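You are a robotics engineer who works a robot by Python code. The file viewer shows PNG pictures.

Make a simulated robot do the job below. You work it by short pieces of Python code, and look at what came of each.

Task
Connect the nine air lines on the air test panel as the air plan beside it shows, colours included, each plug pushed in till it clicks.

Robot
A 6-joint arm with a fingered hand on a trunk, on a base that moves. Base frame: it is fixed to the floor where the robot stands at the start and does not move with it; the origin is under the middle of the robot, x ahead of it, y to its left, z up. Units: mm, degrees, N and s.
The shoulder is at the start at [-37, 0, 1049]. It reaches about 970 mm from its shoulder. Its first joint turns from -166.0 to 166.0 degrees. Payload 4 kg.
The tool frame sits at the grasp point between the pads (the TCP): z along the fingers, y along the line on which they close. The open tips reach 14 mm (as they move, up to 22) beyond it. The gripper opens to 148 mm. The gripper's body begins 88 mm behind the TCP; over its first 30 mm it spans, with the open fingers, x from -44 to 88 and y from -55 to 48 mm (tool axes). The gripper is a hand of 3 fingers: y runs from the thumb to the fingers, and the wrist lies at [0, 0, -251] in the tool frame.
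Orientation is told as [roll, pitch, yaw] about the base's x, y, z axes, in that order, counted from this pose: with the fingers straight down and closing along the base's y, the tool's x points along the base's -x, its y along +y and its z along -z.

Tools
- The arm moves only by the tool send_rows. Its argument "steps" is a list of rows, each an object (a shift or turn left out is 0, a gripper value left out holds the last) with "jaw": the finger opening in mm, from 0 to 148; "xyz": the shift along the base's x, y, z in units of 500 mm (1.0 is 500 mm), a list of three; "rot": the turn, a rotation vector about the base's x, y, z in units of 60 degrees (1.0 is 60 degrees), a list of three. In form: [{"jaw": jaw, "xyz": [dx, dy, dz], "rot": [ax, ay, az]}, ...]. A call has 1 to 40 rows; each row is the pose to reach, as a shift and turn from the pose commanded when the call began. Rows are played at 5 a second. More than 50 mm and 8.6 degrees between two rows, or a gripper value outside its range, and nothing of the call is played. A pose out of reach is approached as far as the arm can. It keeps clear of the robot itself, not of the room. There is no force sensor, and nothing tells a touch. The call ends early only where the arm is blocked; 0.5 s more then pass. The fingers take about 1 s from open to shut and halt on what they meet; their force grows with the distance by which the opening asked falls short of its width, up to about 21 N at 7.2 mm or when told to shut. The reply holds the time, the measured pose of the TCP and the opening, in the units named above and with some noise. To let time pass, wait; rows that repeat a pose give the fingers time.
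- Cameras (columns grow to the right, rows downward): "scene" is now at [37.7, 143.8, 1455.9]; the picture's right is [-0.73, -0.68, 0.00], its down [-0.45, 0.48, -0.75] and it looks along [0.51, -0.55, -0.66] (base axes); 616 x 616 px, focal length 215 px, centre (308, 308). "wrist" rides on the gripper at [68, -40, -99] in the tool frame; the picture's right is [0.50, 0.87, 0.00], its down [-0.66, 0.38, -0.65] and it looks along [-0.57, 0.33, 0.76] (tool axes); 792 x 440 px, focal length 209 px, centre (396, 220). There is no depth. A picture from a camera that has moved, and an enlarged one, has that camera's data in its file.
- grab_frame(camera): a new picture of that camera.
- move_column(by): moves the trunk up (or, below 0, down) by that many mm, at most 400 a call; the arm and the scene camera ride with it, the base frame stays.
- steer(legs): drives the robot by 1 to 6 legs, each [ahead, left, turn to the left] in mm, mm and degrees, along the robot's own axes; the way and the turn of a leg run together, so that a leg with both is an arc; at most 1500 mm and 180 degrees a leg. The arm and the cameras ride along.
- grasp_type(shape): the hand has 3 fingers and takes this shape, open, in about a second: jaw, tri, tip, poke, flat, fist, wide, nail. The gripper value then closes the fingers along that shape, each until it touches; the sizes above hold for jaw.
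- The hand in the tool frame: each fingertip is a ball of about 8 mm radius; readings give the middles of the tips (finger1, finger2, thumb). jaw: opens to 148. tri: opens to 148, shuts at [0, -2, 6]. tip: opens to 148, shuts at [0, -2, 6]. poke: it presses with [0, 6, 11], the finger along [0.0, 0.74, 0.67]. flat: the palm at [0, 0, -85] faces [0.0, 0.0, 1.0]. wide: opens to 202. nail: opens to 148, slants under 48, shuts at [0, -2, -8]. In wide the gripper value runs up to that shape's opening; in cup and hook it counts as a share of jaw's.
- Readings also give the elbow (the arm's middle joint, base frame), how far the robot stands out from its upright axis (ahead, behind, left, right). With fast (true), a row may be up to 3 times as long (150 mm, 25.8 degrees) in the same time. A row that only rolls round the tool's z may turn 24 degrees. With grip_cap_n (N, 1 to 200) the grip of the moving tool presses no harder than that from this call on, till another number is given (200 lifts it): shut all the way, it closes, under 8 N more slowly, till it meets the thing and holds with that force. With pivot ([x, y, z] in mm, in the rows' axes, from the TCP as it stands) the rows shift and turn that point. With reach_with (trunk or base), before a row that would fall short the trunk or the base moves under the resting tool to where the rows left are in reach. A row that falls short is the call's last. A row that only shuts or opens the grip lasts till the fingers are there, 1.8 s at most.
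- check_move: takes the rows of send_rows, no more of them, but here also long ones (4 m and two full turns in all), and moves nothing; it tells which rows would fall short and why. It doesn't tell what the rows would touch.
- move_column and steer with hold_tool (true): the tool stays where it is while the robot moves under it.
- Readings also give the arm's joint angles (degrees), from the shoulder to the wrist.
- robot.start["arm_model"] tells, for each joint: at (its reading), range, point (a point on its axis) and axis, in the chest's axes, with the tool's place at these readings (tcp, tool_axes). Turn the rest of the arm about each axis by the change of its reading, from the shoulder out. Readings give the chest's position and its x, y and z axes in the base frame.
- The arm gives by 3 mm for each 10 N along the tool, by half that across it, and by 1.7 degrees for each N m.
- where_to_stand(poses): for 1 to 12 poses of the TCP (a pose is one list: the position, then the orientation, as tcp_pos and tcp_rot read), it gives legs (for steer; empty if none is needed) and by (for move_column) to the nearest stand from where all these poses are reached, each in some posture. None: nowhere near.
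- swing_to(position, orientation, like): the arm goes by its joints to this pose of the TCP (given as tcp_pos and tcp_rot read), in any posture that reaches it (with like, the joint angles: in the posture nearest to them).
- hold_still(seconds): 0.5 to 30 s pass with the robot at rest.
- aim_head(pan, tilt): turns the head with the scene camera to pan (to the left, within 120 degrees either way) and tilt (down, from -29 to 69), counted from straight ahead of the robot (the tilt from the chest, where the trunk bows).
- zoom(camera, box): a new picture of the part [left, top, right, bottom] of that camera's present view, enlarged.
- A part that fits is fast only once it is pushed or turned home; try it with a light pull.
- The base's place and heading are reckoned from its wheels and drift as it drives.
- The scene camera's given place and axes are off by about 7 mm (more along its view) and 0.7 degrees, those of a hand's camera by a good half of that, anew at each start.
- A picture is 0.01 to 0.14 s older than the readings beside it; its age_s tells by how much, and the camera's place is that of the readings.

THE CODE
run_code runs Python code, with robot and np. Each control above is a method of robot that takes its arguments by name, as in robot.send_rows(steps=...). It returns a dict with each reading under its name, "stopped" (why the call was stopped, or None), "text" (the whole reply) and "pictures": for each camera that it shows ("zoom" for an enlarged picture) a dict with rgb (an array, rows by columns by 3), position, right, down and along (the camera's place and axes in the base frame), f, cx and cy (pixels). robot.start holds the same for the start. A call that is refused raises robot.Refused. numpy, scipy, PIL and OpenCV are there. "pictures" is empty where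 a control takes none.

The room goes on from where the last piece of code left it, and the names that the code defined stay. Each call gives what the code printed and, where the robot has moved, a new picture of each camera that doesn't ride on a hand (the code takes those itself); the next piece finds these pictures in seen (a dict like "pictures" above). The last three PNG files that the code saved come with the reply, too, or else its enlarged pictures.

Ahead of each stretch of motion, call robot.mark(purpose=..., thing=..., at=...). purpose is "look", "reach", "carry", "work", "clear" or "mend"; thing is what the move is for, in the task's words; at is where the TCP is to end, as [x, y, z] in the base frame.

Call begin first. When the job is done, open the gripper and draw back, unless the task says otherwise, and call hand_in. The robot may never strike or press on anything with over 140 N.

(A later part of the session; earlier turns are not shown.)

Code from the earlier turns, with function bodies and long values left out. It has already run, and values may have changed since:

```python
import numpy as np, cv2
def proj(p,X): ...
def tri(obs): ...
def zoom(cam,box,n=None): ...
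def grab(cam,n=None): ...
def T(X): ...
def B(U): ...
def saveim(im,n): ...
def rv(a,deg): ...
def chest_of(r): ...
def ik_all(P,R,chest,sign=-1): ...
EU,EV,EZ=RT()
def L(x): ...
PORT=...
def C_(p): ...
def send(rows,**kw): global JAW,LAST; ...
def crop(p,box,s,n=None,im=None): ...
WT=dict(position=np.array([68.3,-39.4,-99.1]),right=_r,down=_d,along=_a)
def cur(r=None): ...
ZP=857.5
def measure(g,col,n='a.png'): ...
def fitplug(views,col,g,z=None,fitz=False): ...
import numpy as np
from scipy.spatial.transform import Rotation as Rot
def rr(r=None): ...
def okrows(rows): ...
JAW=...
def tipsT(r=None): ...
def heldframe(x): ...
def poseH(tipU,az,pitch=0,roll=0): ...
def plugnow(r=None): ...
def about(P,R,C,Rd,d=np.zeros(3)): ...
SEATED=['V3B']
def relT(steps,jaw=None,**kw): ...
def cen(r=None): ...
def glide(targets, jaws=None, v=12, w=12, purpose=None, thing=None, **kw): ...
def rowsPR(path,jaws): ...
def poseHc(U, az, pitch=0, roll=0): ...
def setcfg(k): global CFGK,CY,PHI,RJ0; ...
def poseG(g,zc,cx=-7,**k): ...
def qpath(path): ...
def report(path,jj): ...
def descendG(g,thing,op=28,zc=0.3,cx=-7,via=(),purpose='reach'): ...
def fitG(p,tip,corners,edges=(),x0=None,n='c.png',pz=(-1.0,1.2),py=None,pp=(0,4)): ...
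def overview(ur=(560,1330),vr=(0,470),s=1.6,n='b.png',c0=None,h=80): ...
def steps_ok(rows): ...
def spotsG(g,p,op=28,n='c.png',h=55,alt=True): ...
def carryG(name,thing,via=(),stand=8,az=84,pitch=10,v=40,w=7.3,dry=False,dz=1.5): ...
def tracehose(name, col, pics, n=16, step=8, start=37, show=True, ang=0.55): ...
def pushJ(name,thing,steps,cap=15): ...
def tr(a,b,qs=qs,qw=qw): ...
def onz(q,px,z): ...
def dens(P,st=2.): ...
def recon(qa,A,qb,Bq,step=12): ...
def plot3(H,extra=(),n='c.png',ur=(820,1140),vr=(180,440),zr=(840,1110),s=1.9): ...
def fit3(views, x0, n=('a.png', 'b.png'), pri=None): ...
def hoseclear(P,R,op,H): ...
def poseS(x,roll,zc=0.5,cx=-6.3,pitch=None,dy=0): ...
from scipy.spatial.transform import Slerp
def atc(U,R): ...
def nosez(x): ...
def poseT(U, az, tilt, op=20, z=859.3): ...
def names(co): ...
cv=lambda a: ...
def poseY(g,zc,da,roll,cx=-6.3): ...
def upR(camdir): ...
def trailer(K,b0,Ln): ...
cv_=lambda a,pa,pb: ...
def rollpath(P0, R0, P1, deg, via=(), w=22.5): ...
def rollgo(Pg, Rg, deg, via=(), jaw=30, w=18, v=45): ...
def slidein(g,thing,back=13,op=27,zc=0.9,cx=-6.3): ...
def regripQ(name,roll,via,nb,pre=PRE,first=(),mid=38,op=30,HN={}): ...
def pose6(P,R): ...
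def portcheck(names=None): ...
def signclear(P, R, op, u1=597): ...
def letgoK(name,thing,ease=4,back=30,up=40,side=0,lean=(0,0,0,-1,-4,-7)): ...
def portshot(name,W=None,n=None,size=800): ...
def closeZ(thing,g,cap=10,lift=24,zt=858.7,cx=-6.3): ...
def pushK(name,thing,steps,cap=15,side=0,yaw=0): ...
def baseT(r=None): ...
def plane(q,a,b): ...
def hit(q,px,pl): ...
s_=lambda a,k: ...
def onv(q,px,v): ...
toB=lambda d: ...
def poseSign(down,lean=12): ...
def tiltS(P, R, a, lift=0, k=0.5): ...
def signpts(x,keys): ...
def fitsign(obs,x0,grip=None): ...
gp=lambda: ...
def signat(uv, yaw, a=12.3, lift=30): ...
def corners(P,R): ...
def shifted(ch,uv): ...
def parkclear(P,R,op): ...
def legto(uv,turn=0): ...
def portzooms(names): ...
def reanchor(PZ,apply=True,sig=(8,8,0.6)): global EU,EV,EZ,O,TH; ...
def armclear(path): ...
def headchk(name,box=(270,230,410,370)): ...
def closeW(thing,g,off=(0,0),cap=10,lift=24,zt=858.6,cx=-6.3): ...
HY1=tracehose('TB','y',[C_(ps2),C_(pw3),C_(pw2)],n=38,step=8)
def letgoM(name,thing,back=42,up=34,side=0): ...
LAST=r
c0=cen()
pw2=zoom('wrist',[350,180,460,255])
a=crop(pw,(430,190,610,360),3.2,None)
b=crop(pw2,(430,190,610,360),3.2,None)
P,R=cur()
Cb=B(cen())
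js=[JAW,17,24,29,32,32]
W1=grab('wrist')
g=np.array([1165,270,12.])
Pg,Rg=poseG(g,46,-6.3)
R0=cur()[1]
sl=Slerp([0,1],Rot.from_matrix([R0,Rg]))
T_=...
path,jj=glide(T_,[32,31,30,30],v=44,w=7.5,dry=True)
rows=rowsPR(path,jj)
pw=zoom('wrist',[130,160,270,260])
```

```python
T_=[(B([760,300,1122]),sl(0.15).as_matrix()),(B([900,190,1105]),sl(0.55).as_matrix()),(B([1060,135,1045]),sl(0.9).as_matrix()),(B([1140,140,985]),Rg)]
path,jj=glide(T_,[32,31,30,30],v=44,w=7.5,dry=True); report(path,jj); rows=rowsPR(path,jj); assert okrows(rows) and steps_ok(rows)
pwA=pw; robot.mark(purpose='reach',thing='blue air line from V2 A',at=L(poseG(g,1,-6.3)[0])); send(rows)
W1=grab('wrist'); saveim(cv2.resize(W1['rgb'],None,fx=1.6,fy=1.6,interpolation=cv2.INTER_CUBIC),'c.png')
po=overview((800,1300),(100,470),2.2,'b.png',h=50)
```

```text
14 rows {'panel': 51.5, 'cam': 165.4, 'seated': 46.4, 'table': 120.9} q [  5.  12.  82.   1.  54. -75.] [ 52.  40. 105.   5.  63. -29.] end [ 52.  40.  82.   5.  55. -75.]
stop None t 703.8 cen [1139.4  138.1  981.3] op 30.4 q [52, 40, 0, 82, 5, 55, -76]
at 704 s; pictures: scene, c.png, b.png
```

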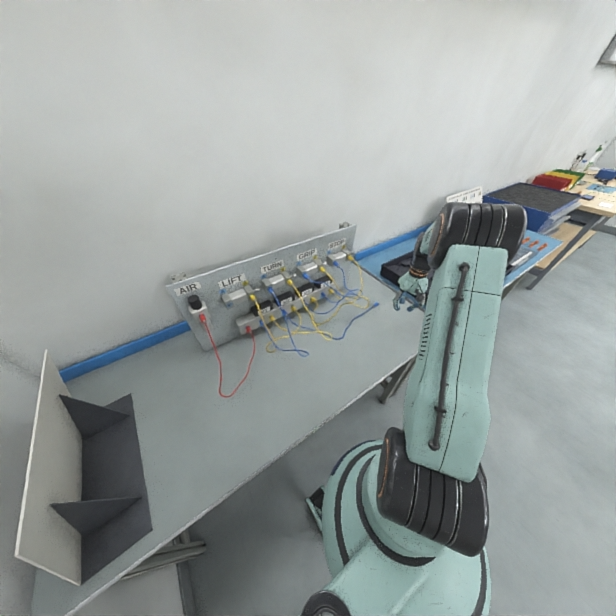

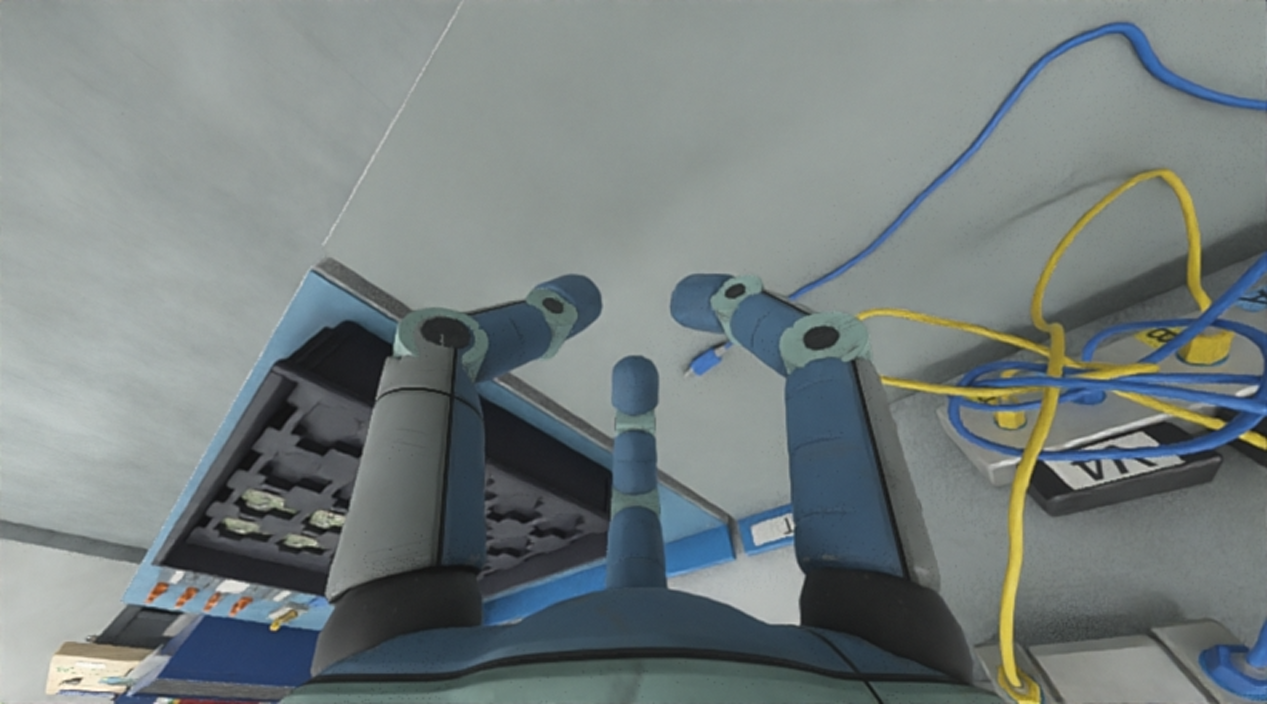

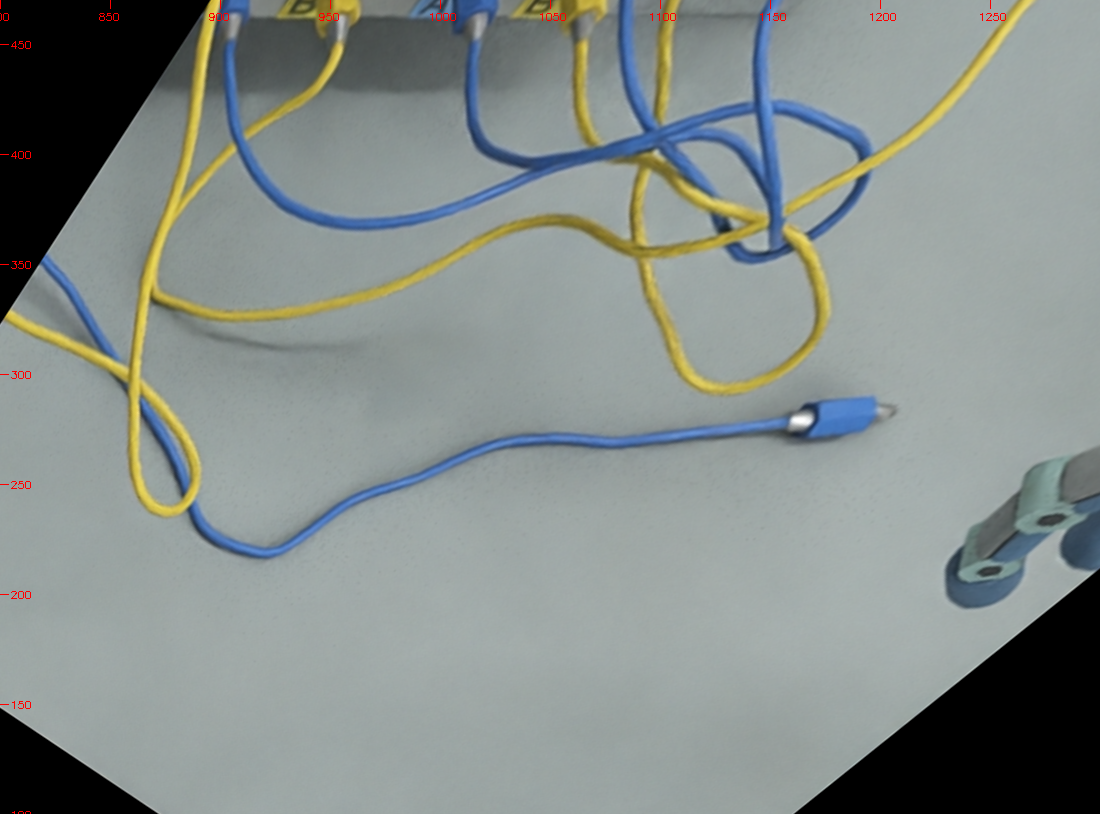

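```python
S=grab('scene'); PZ=portzooms(['LA'])
c=np.clip(proj(C_(W1),B([1175,277,ZP])),[66,37],[726,403]); pw=zoom('wrist',[c[0]-66,c[1]-37,c[0]+66,c[1]+37]); xg,e=fitplug([C_(pw)],'b',(1175,277,7)); print(xg,e); g=xg[:3]
c=proj(C_(S),B([1040,320,960])); ps2=zoom('scene',[c[0]-40,c[1]-40,c[0]+40,c[1]+40]); pw2=zoom('wrist',[480,120,792,440])
HS=tracehose('SB','y',[C_(ps2),C_(pw2)],n=34,step=8,show=False); print(HS[::3].round(0))
crop(ps2,(0,0,616,616),1.6,'a.png'); crop(pw2,(0,0,792,440),1.5,'b.png')
for zc in (46,0.9): print(ik_all(*poseG(g,zc,-6.3),chest_of(LAST),1),hoseclear(*poseG(g,zc,-6.3),27,{'s':HS}),T(poseG(g,zc,-6.3)[0]+poseG(g,zc,-6.3)[1]@WT['position']).round(0))
```

```text
LA [-0.3  0.   0. ] 0.81 0.76
[1173.8  278.4    5.1  857.5] 0.15
[[1099.  385. 1066.]
 [1097.  362. 1060.]
 [1090.  341. 1050.]
 [1080.  322. 1040.]
 [1068.  304. 1030.]
 [1058.  285. 1018.]
 [1041.  275. 1005.]
 [1024.  270.  989.]
 [1010.  272.  971.]
 [ 999.  285.  954.]
 [ 993.  304.  940.]
 [ 983.  316.  922.]]
[ 43.7  66.6  40.8   3.8  68.9 -58.4] {'s': (58, 46, 53)} [1108.  229. 1008.]
[ 43.5  70.7  40.    3.9  65.7 -58.4] {'s': (84, 46, 68)} [1108.  229.  963.]
at 704 s; pictures: a.png, b.png
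```

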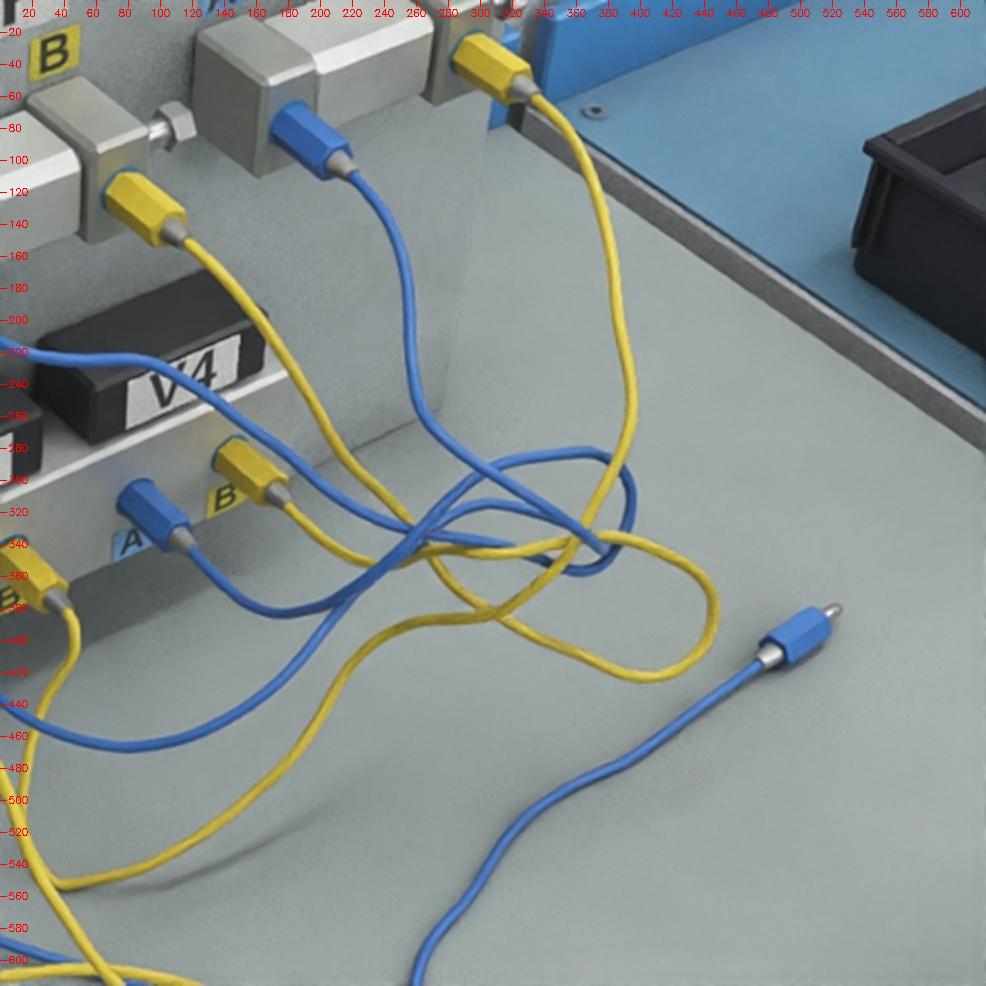

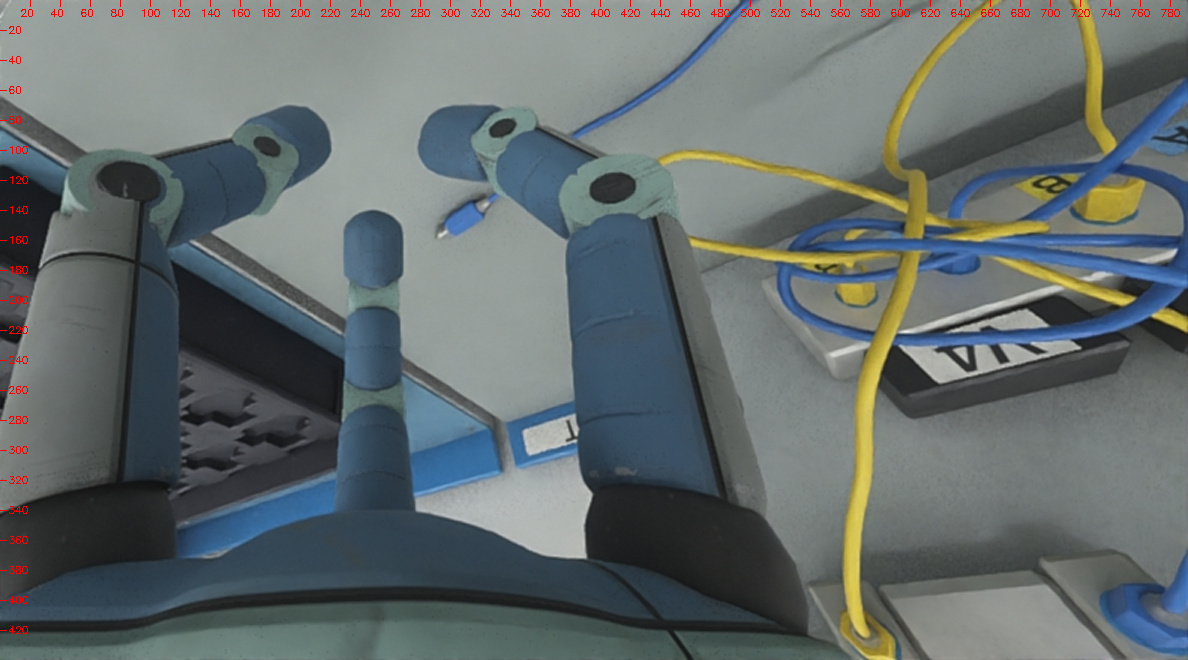

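```python
qa,qb=C_(ps2),C_(pw2)
def match(pa,curve):
    c=dens(curve,1); r=[tri([(qa,*pa),(qb,*x)]) for x in c]; i=int(np.argmin([sum(x[1]) for x in r])); return T(r[i][0]).round(0),r[i][1]
print(match((400,423),[(600,135),(520,112),(460,101),(435,110),(425,135)]),match((446,385),[(460,101),(430,115),(425,140),(460,162),(520,170)]),match((400,337),[(430,150),(460,162),(540,172),(600,168)]),match((396,305),[(560,150),(525,165),(520,190),(545,215)]))
Pg,Rg=poseG(g,46,-6.3)
path,jj=glide([(B([1178,220,945]),Rg),(Pg,Rg)],[30,30],v=36,w=7.5,dry=True); report(path,jj); rows=rowsPR(path,jj); print(okrows(rows),steps_ok(rows),[T(P+R@WT['position']).round(0) for P,R in path])
```

```text
(array([1051.,  252.,  925.]), [0.0, 0.0]) (array([1081.,  251.,  939.]), [0.1, 0.1]) (array([1053.,  267.,  976.]), [0.0, 0.0]) (array([1059.,  279.,  987.]), [0.1, 0.1])
7 rows {'panel': 127.2, 'cam': 181.3, 'seated': 99.0, 'table': 45.2} q [ 44.  43.  41.   4.  57. -73.] [ 52.  67.  78.   5.  69. -58.] end [ 44.  67.  41.   4.  69. -58.]
True True [array([1096.,   93., 1080.]), array([1108.,  119., 1069.]), array([1117.,  147., 1056.]), array([1119.,  173., 1041.]), array([1116.,  200., 1026.]), array([1111.,  220., 1014.]), array([1108.,  229., 1008.])]
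at 704 s; pictures: scene
```

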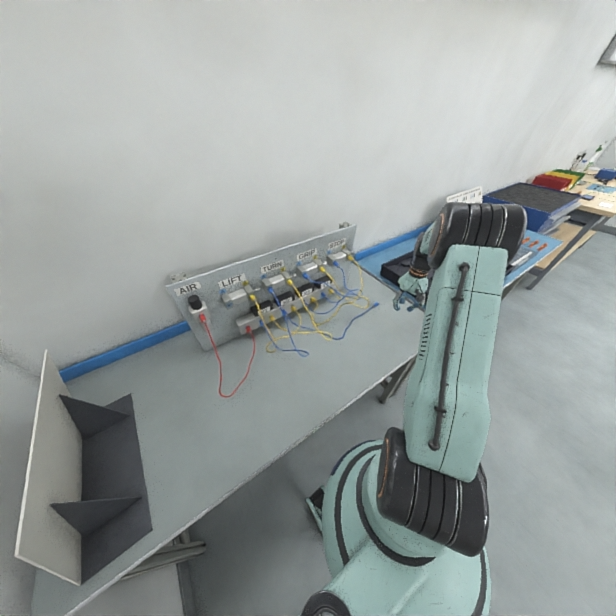

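```python
send(rows); g1,p=measure(g,'b'); spotsG(g1,p,27)
```

```text
stop None t 705.5 cen [1169.8  280.7  901.9] op 30.4 q [44, 66, 0, 41, 4, 68, -59]
plug [1174.3  278.1    7.4  857.5] 0.25
at 706 s; pictures: scene, a.png, c.png
```

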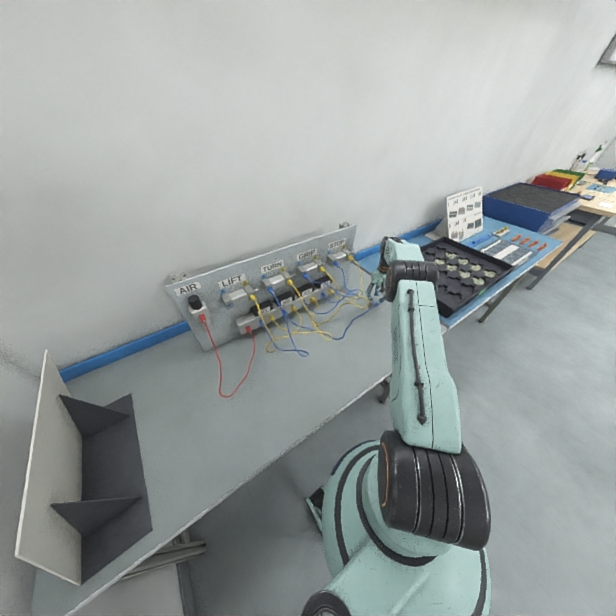

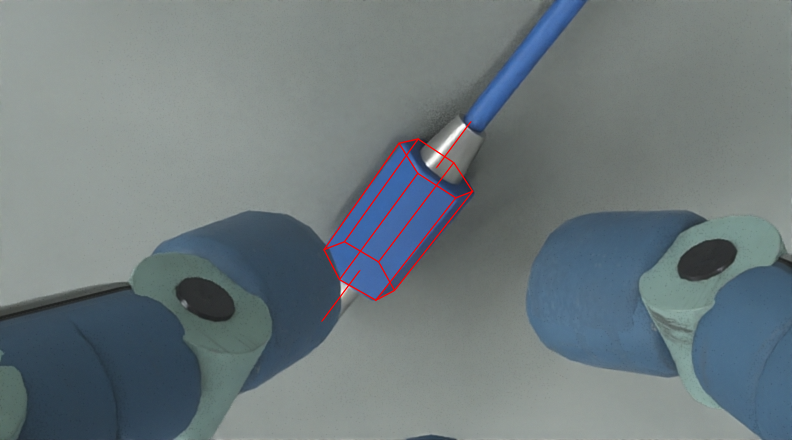

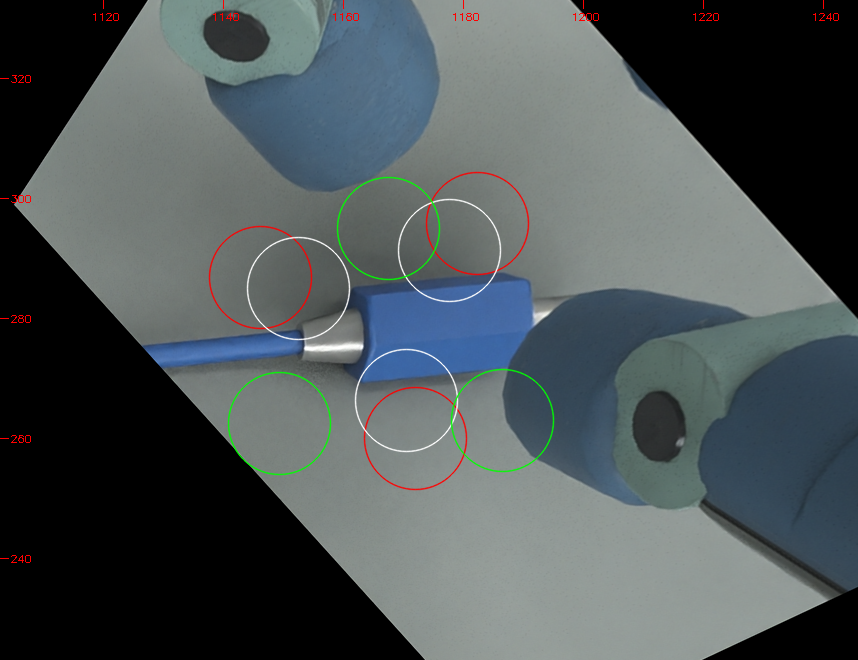

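```python
g1=np.array([1174.3,278.1,6.0]); descendG(g1,'blue air line from V2 A',op=27,zc=0.9,cx=-6.3)
g2,p=measure(g1,'b')
```

```text
4 rows {'panel': 131.7, 'cam': 184.5, 'seated': 99.0, 'table': 0.1} q [ 43.  67.  40.   4.  66. -59.] [ 44.  71.  41.   4.  68. -59.] end [ 43.  71.  40.   4.  66. -59.]
stop None t 706.8 cen [1169.2  281.4  860.6] op 25.9 q [43, 71, 0, 39, 4, 67, -59]
('r', array([21.1, 20.4, 20.7]), 'z', array([6.3, 6. , 6.1]), 'op', 25.9) [859.3 859.5 859.6]
plug [1173.8  278.     6.7  857.5] 0.11
at 707 s; pictures: scene, a.png
```

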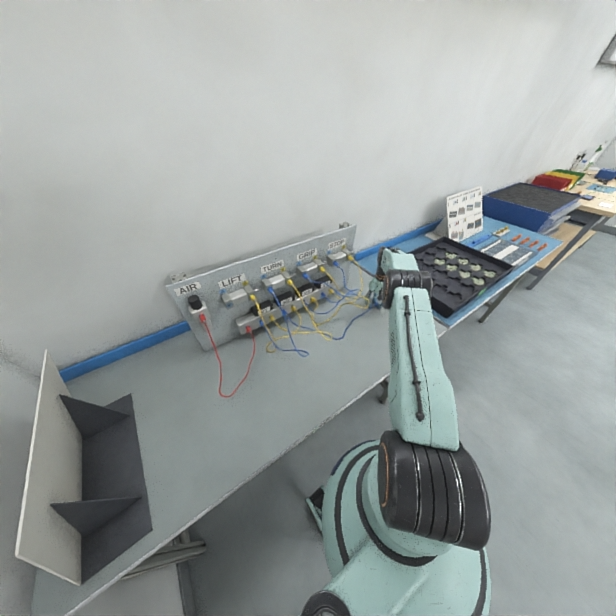

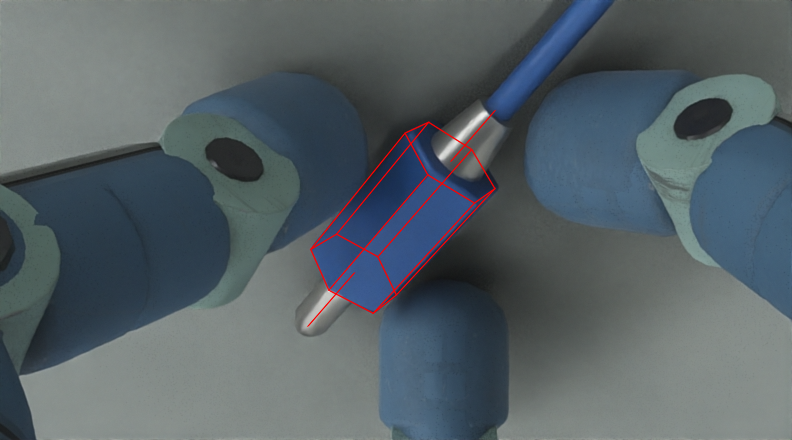

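```python
p2=closeW('blue air line from V2 A',g2,off=(0,-14),zt=858.5)
S=grab('scene'); c=proj(C_(S),B([720,290,930])); ps2=zoom('scene',[c[0]-55,c[1]-55,c[0]+55,c[1]+55]); crop(ps2,(0,0,616,616),1.6,'b.png')
```

```text
shift [ 0.  0. -1.]
stop None t 707.8 cen [1169.   281.3  860.3] op 17.1 q [43, 71, 0, 39, 4, 67, -59]
('r', array([15. , 12.7, 15.6]), 'z', array([4.8, 3.2, 5.9]), 'op', 17.1) [860.4 862.  859.5]
stop None t 709.4 cen [1167.9  267.3  882.8] op 14.9 q [44, 66, 0, 46, 4, 65, -60]
('r', array([13.6, 11.7, 15.1]), 'z', array([5.4, 4.4, 5.9]), 'op', 14.9) [array([-11.3,   7.5,   0.4]), array([7.1, 9.4, 1.4]), array([  1.7, -15. ,  -0.1])]
at 709 s; pictures: scene, a.png, b.png
```

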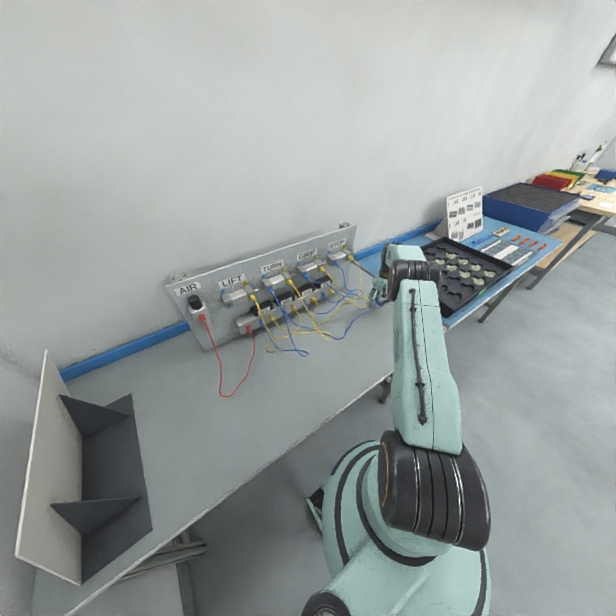

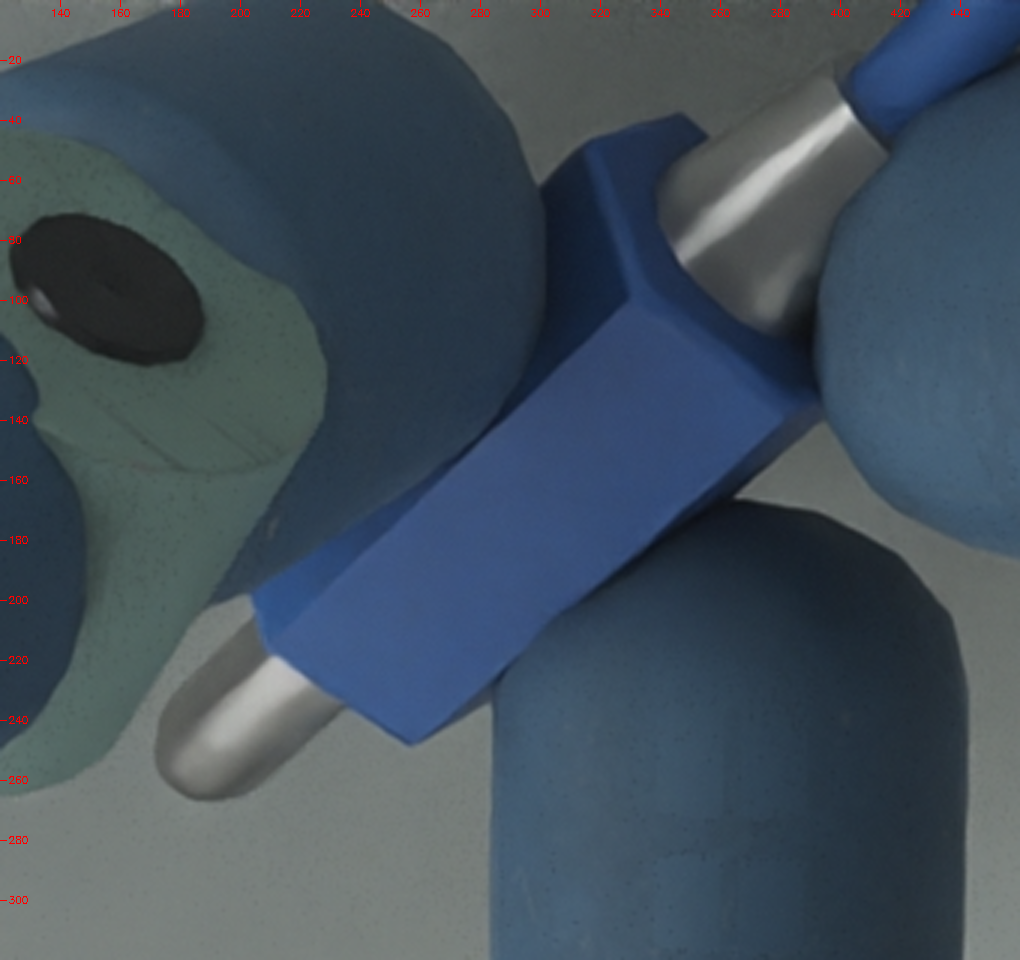

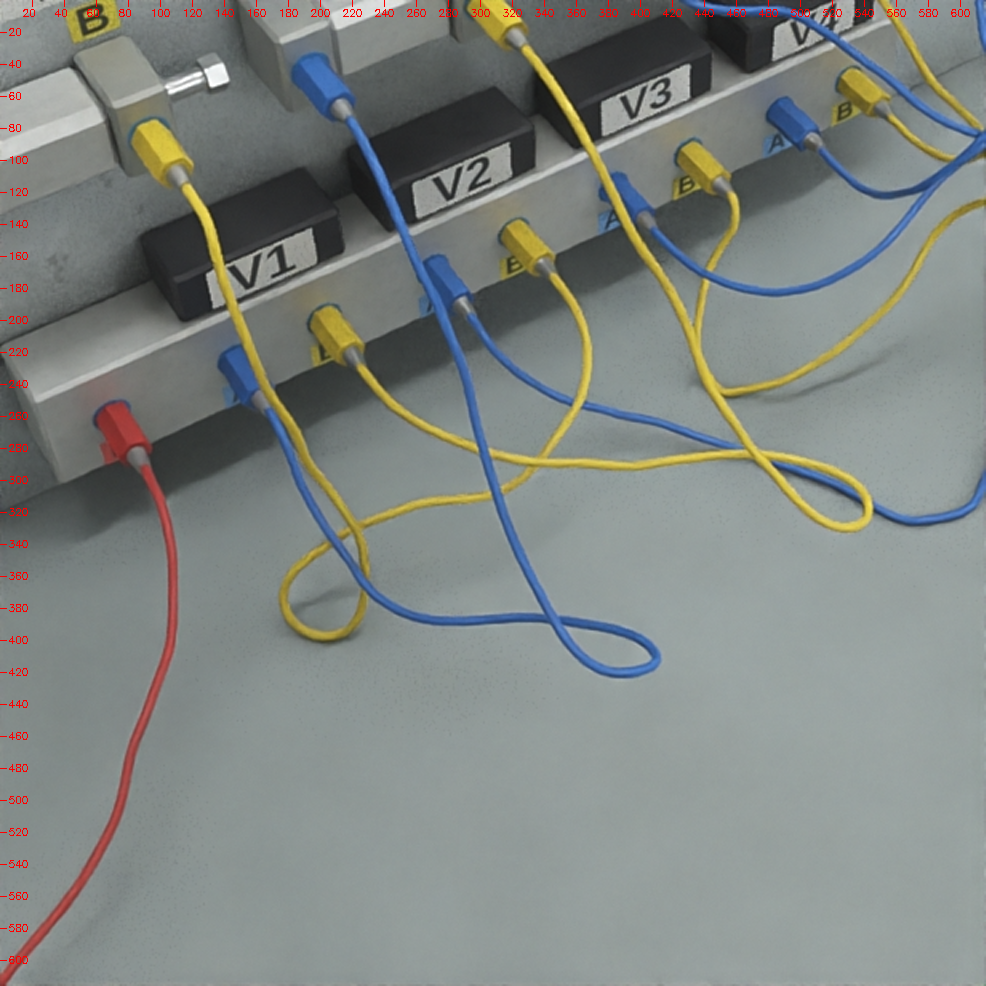

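```python
x=fitG(p2,(180,260),[(211,216),(257,248),(331,98),(381,138),(315,48),(347,37)],pz=(-1.8,1.2),py=(-3.7,1.5),pp=(0,4)); HT,HR=heldframe(x); print(plugnow())
via=[poseHc((1160,185,895),5,0),poseHc((1040,120,905),8,0),poseHc((830,105,910),22,0),poseHc((660,118,920),45,0),poseHc((600,150,960),62,0)]
path,jj=glide(via,v=42,w=7.5,dry=True); report(path,8); rows=rowsPR(path,JAW); print(okrows(rows),steps_ok(rows)); print(qpath(path)[::3].round(0))
print([min(min(v) for v in hoseclear(P,R,14,{'y1':np.array([[805,250,968],[820,220,935],[850,200,905],[860,250,900]]),'b1':np.array([[720,300,1020],[722,230,950],[735,195,905],[730,250,895]]),'g':np.array([[1000,270,930],[1051,245,925],[1081,251,939]]),'r':np.array([[606,370,920],[580,310,890],[520,260,870],[460,235,862]])}).values()) for P,R in path])
```

```text
in hand [ 5.8 -2.6 -3.  -3.1 -2.7  6.7] tip [33.8 -4.2 -4.3] cost 27.8
(array([1201.9,  266.5,  877.7]), np.float64(2.6), np.float64(-2.7))
19 rows {'panel': 167.0, 'cam': 220.9, 'seated': 99.0, 'table': 27.7} q [-15.  13.  54.  -9.  15. -68.] [ 48.  62. 141.   4.  60. -43.] end [-15.  13. 133.  -7.  27. -53.]
True True
[[ 46.  62.  54.   3.  60. -62.]
 [ 48.  44.  90.   3.  41. -68.]
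 [ 43.  31. 115.   4.  28. -68.]
 [ 31.  23. 131.   3.  20. -62.]
 [ 13.  18. 140.  -3.  16. -50.]
 [ -7.  16. 139.  -9.  18. -43.]
 [-15.  13. 133.  -7.  27. -53.]]
[28, 32, 48, 66, 68, 78, 89, 102, 89, 75, 60, 61, 65, 54, 64, 86, 112, 123, 125]
at 709 s; pictures: scene, c.png
```

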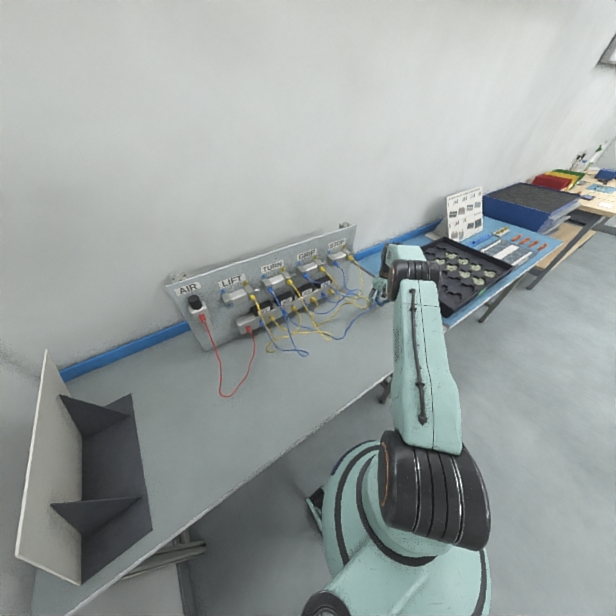

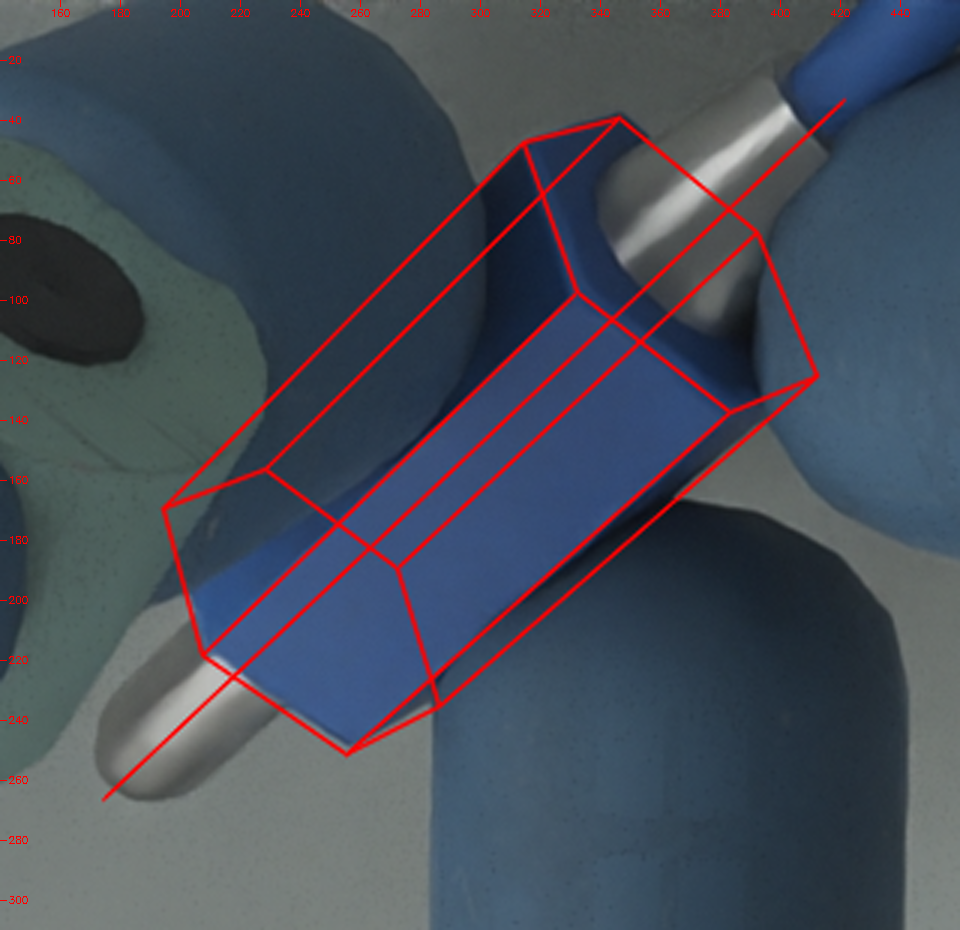

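```python
robot.mark(purpose='carry',thing='blue air line from V2 A',at=L(poseH(PORT['LA']+[0,-8,0],90,1)[0])); send(rows); print(rr())
W1=grab('wrist'); saveim(cv2.resize(W1['rgb'],None,fx=1.6,fy=1.6,interpolation=cv2.INTER_CUBIC),'a.png')
po=overview((430,1030),(0,470),1.9,'b.png',h=75)
```

```text
stop None t 713.7 cen [596.  146.8 964.5] op 13.2 q [-15, 13, 0, 132, -7, 27, -53]
('r', array([12.9, 10.2, 14.3]), 'z', array([3.8, 3.8, 5.3]), 'op', 13.2)
at 714 s; pictures: scene, a.png, b.png
```

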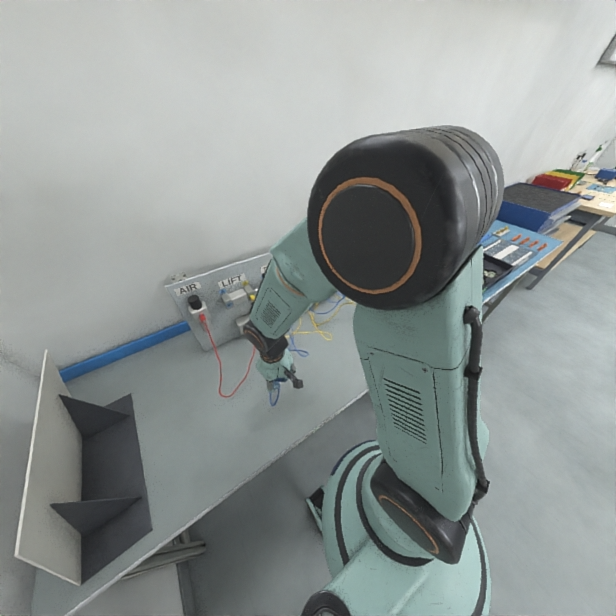

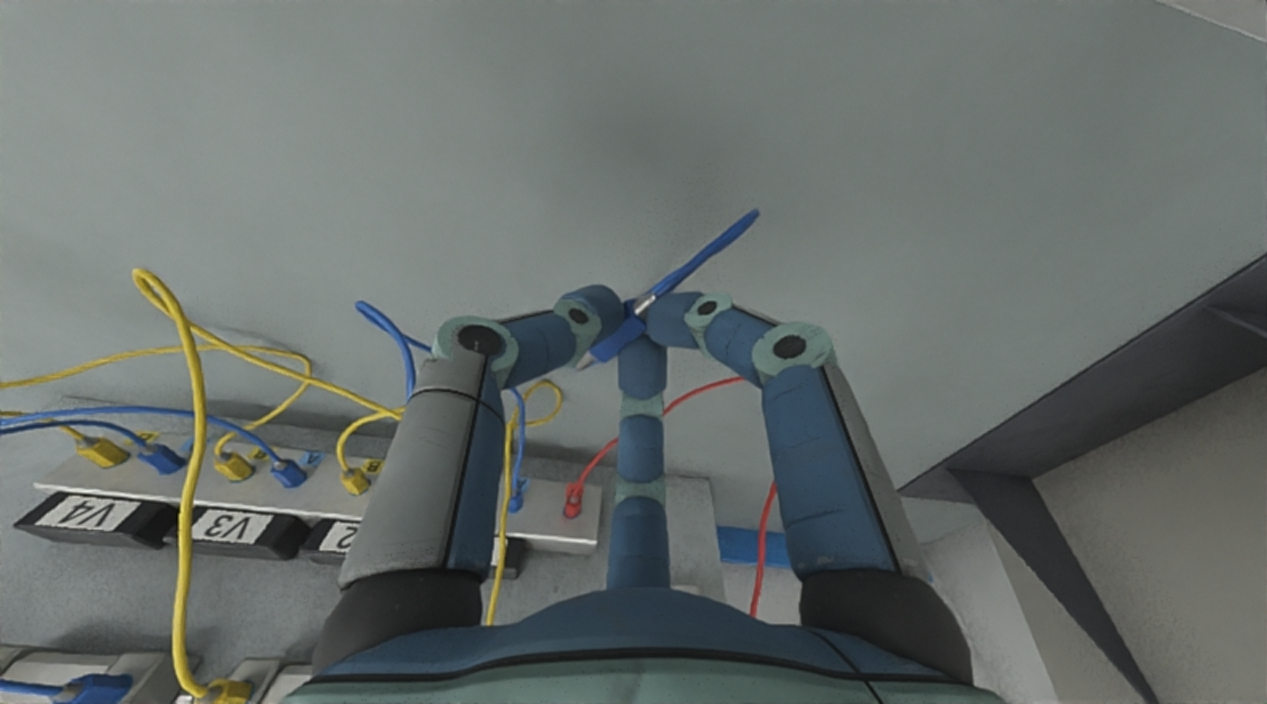

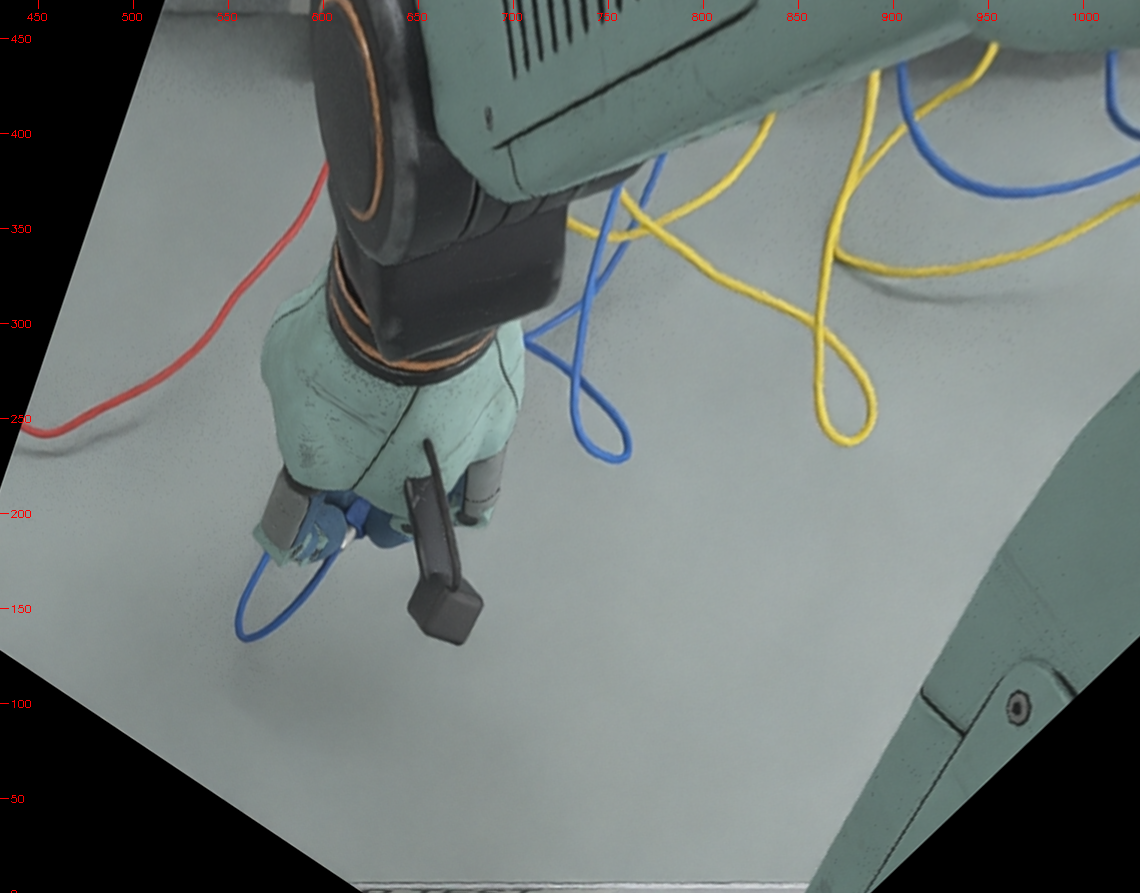

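```python
via=[poseHc((586,205,1022),76,5),poseHc((574,295,1063),87,7)]
p3=carryG('LA','blue air line from V2 A',via=via,az=90,pitch=1,v=34,w=7.3)
W1=grab('wrist'); saveim(cv2.resize(W1['rgb'],None,fx=1.6,fy=1.6,interpolation=cv2.INTER_CUBIC),'c.png')
```

```text
10 rows {'panel': 13.6, 'cam': 122.3, 'seated': 41.6, 'table': 119.0} q [-16.  10.  78.  -9.  29. -89.] [-12.  32. 131.  -2.  61. -55.] end [-12.  32.  78.  -2.  61. -89.]
tip v max 414.0
stop None t 716.2 cen [ 568.3  379.4 1067. ] op 13.2 q [-12, 32, 0, 78, -2, 62, -89]
('r', array([12.1,  9.8, 14.3]), 'z', array([4.4, 2.7, 5.3]), 'op', 13.2)
LA [-1.9  0.   1.7] 0.73 0.6
fix (table axes) [ 1.6 -0.1 -0.9] [ 0.   0.  -0.1] cost 0.5
(array([ 572. ,  413.5, 1063.6]), np.float64(90.1), np.float64(0.6))
at 716 s; pictures: scene, a.png, b.png, c.png
```

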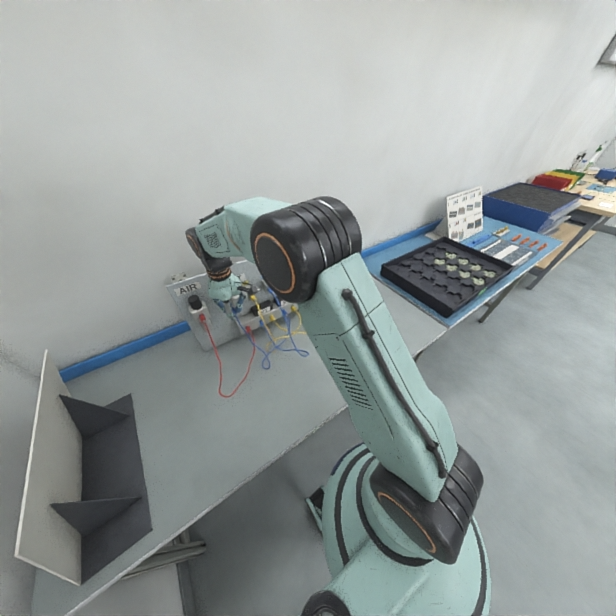

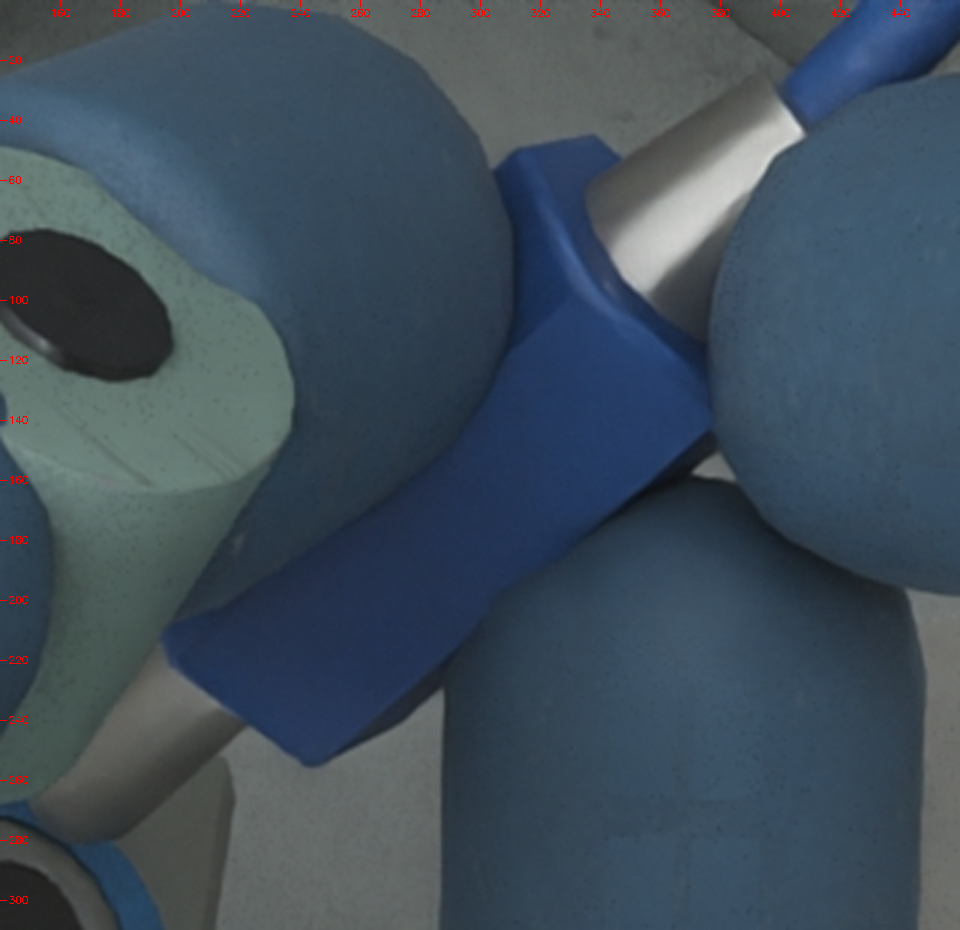

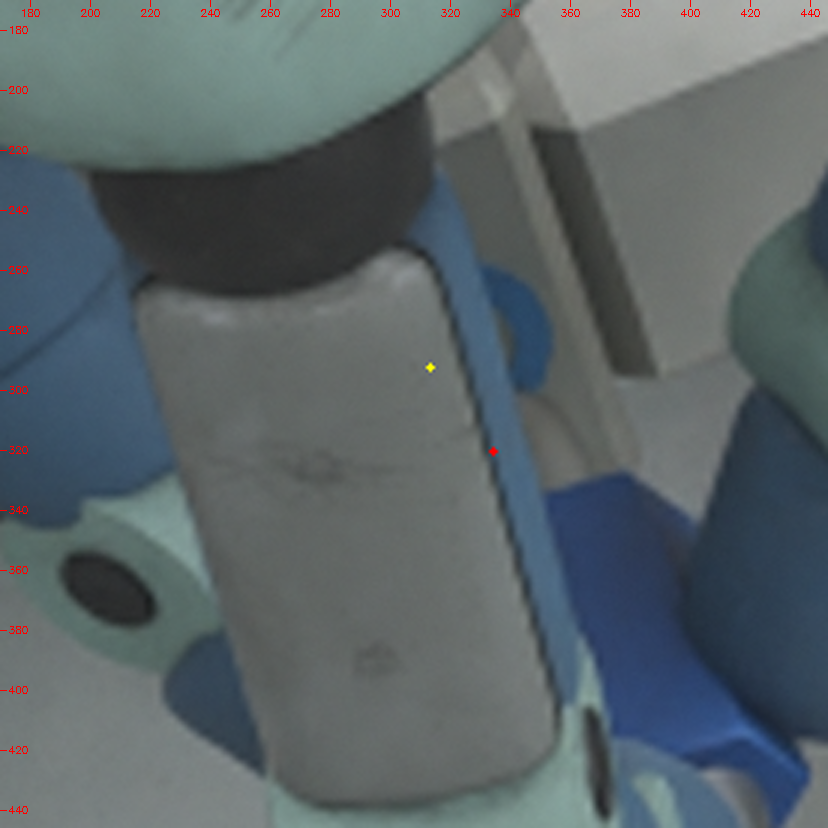

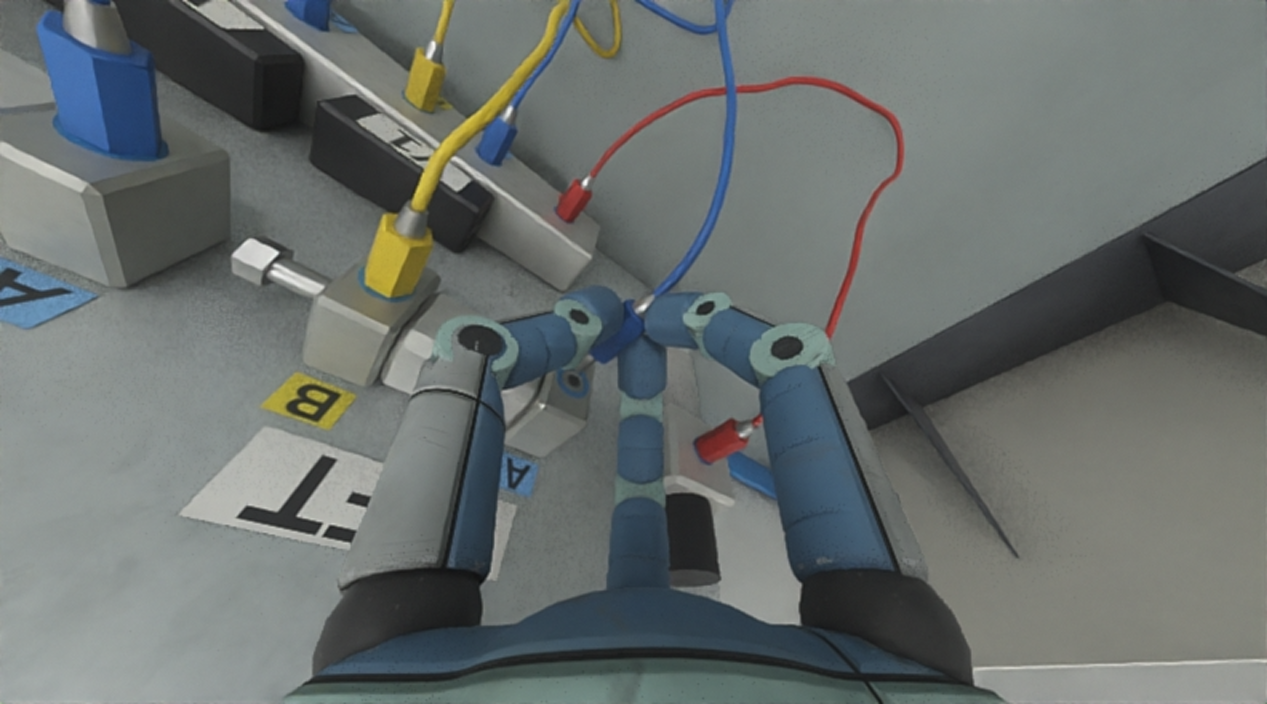

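```python
x=fitG(p3,(158,274),[(195,221),(244,257),(332,98),(378,143),(310,50),(338,44)],pz=(-3.5,1.0),py=(-3.7,1.5),pp=(0,4)); HT,HR=heldframe(x); print(plugnow())
ph=headchk('LA')
```

```text
in hand [ 7.3 -3.4 -2.6 -7.6  3.4  5.6] tip [35.  -7.1 -1. ] cost 28.8
(array([ 574.9,  414.7, 1067. ]), np.float64(85.5), np.float64(6.7))
[array([312.6, 291.7]), array([340.9, 299.9]), array([345.2, 309.9]), array([363.3, 351.9])] px/mm 4.8
at 716 s; pictures: c.png, b.png
```

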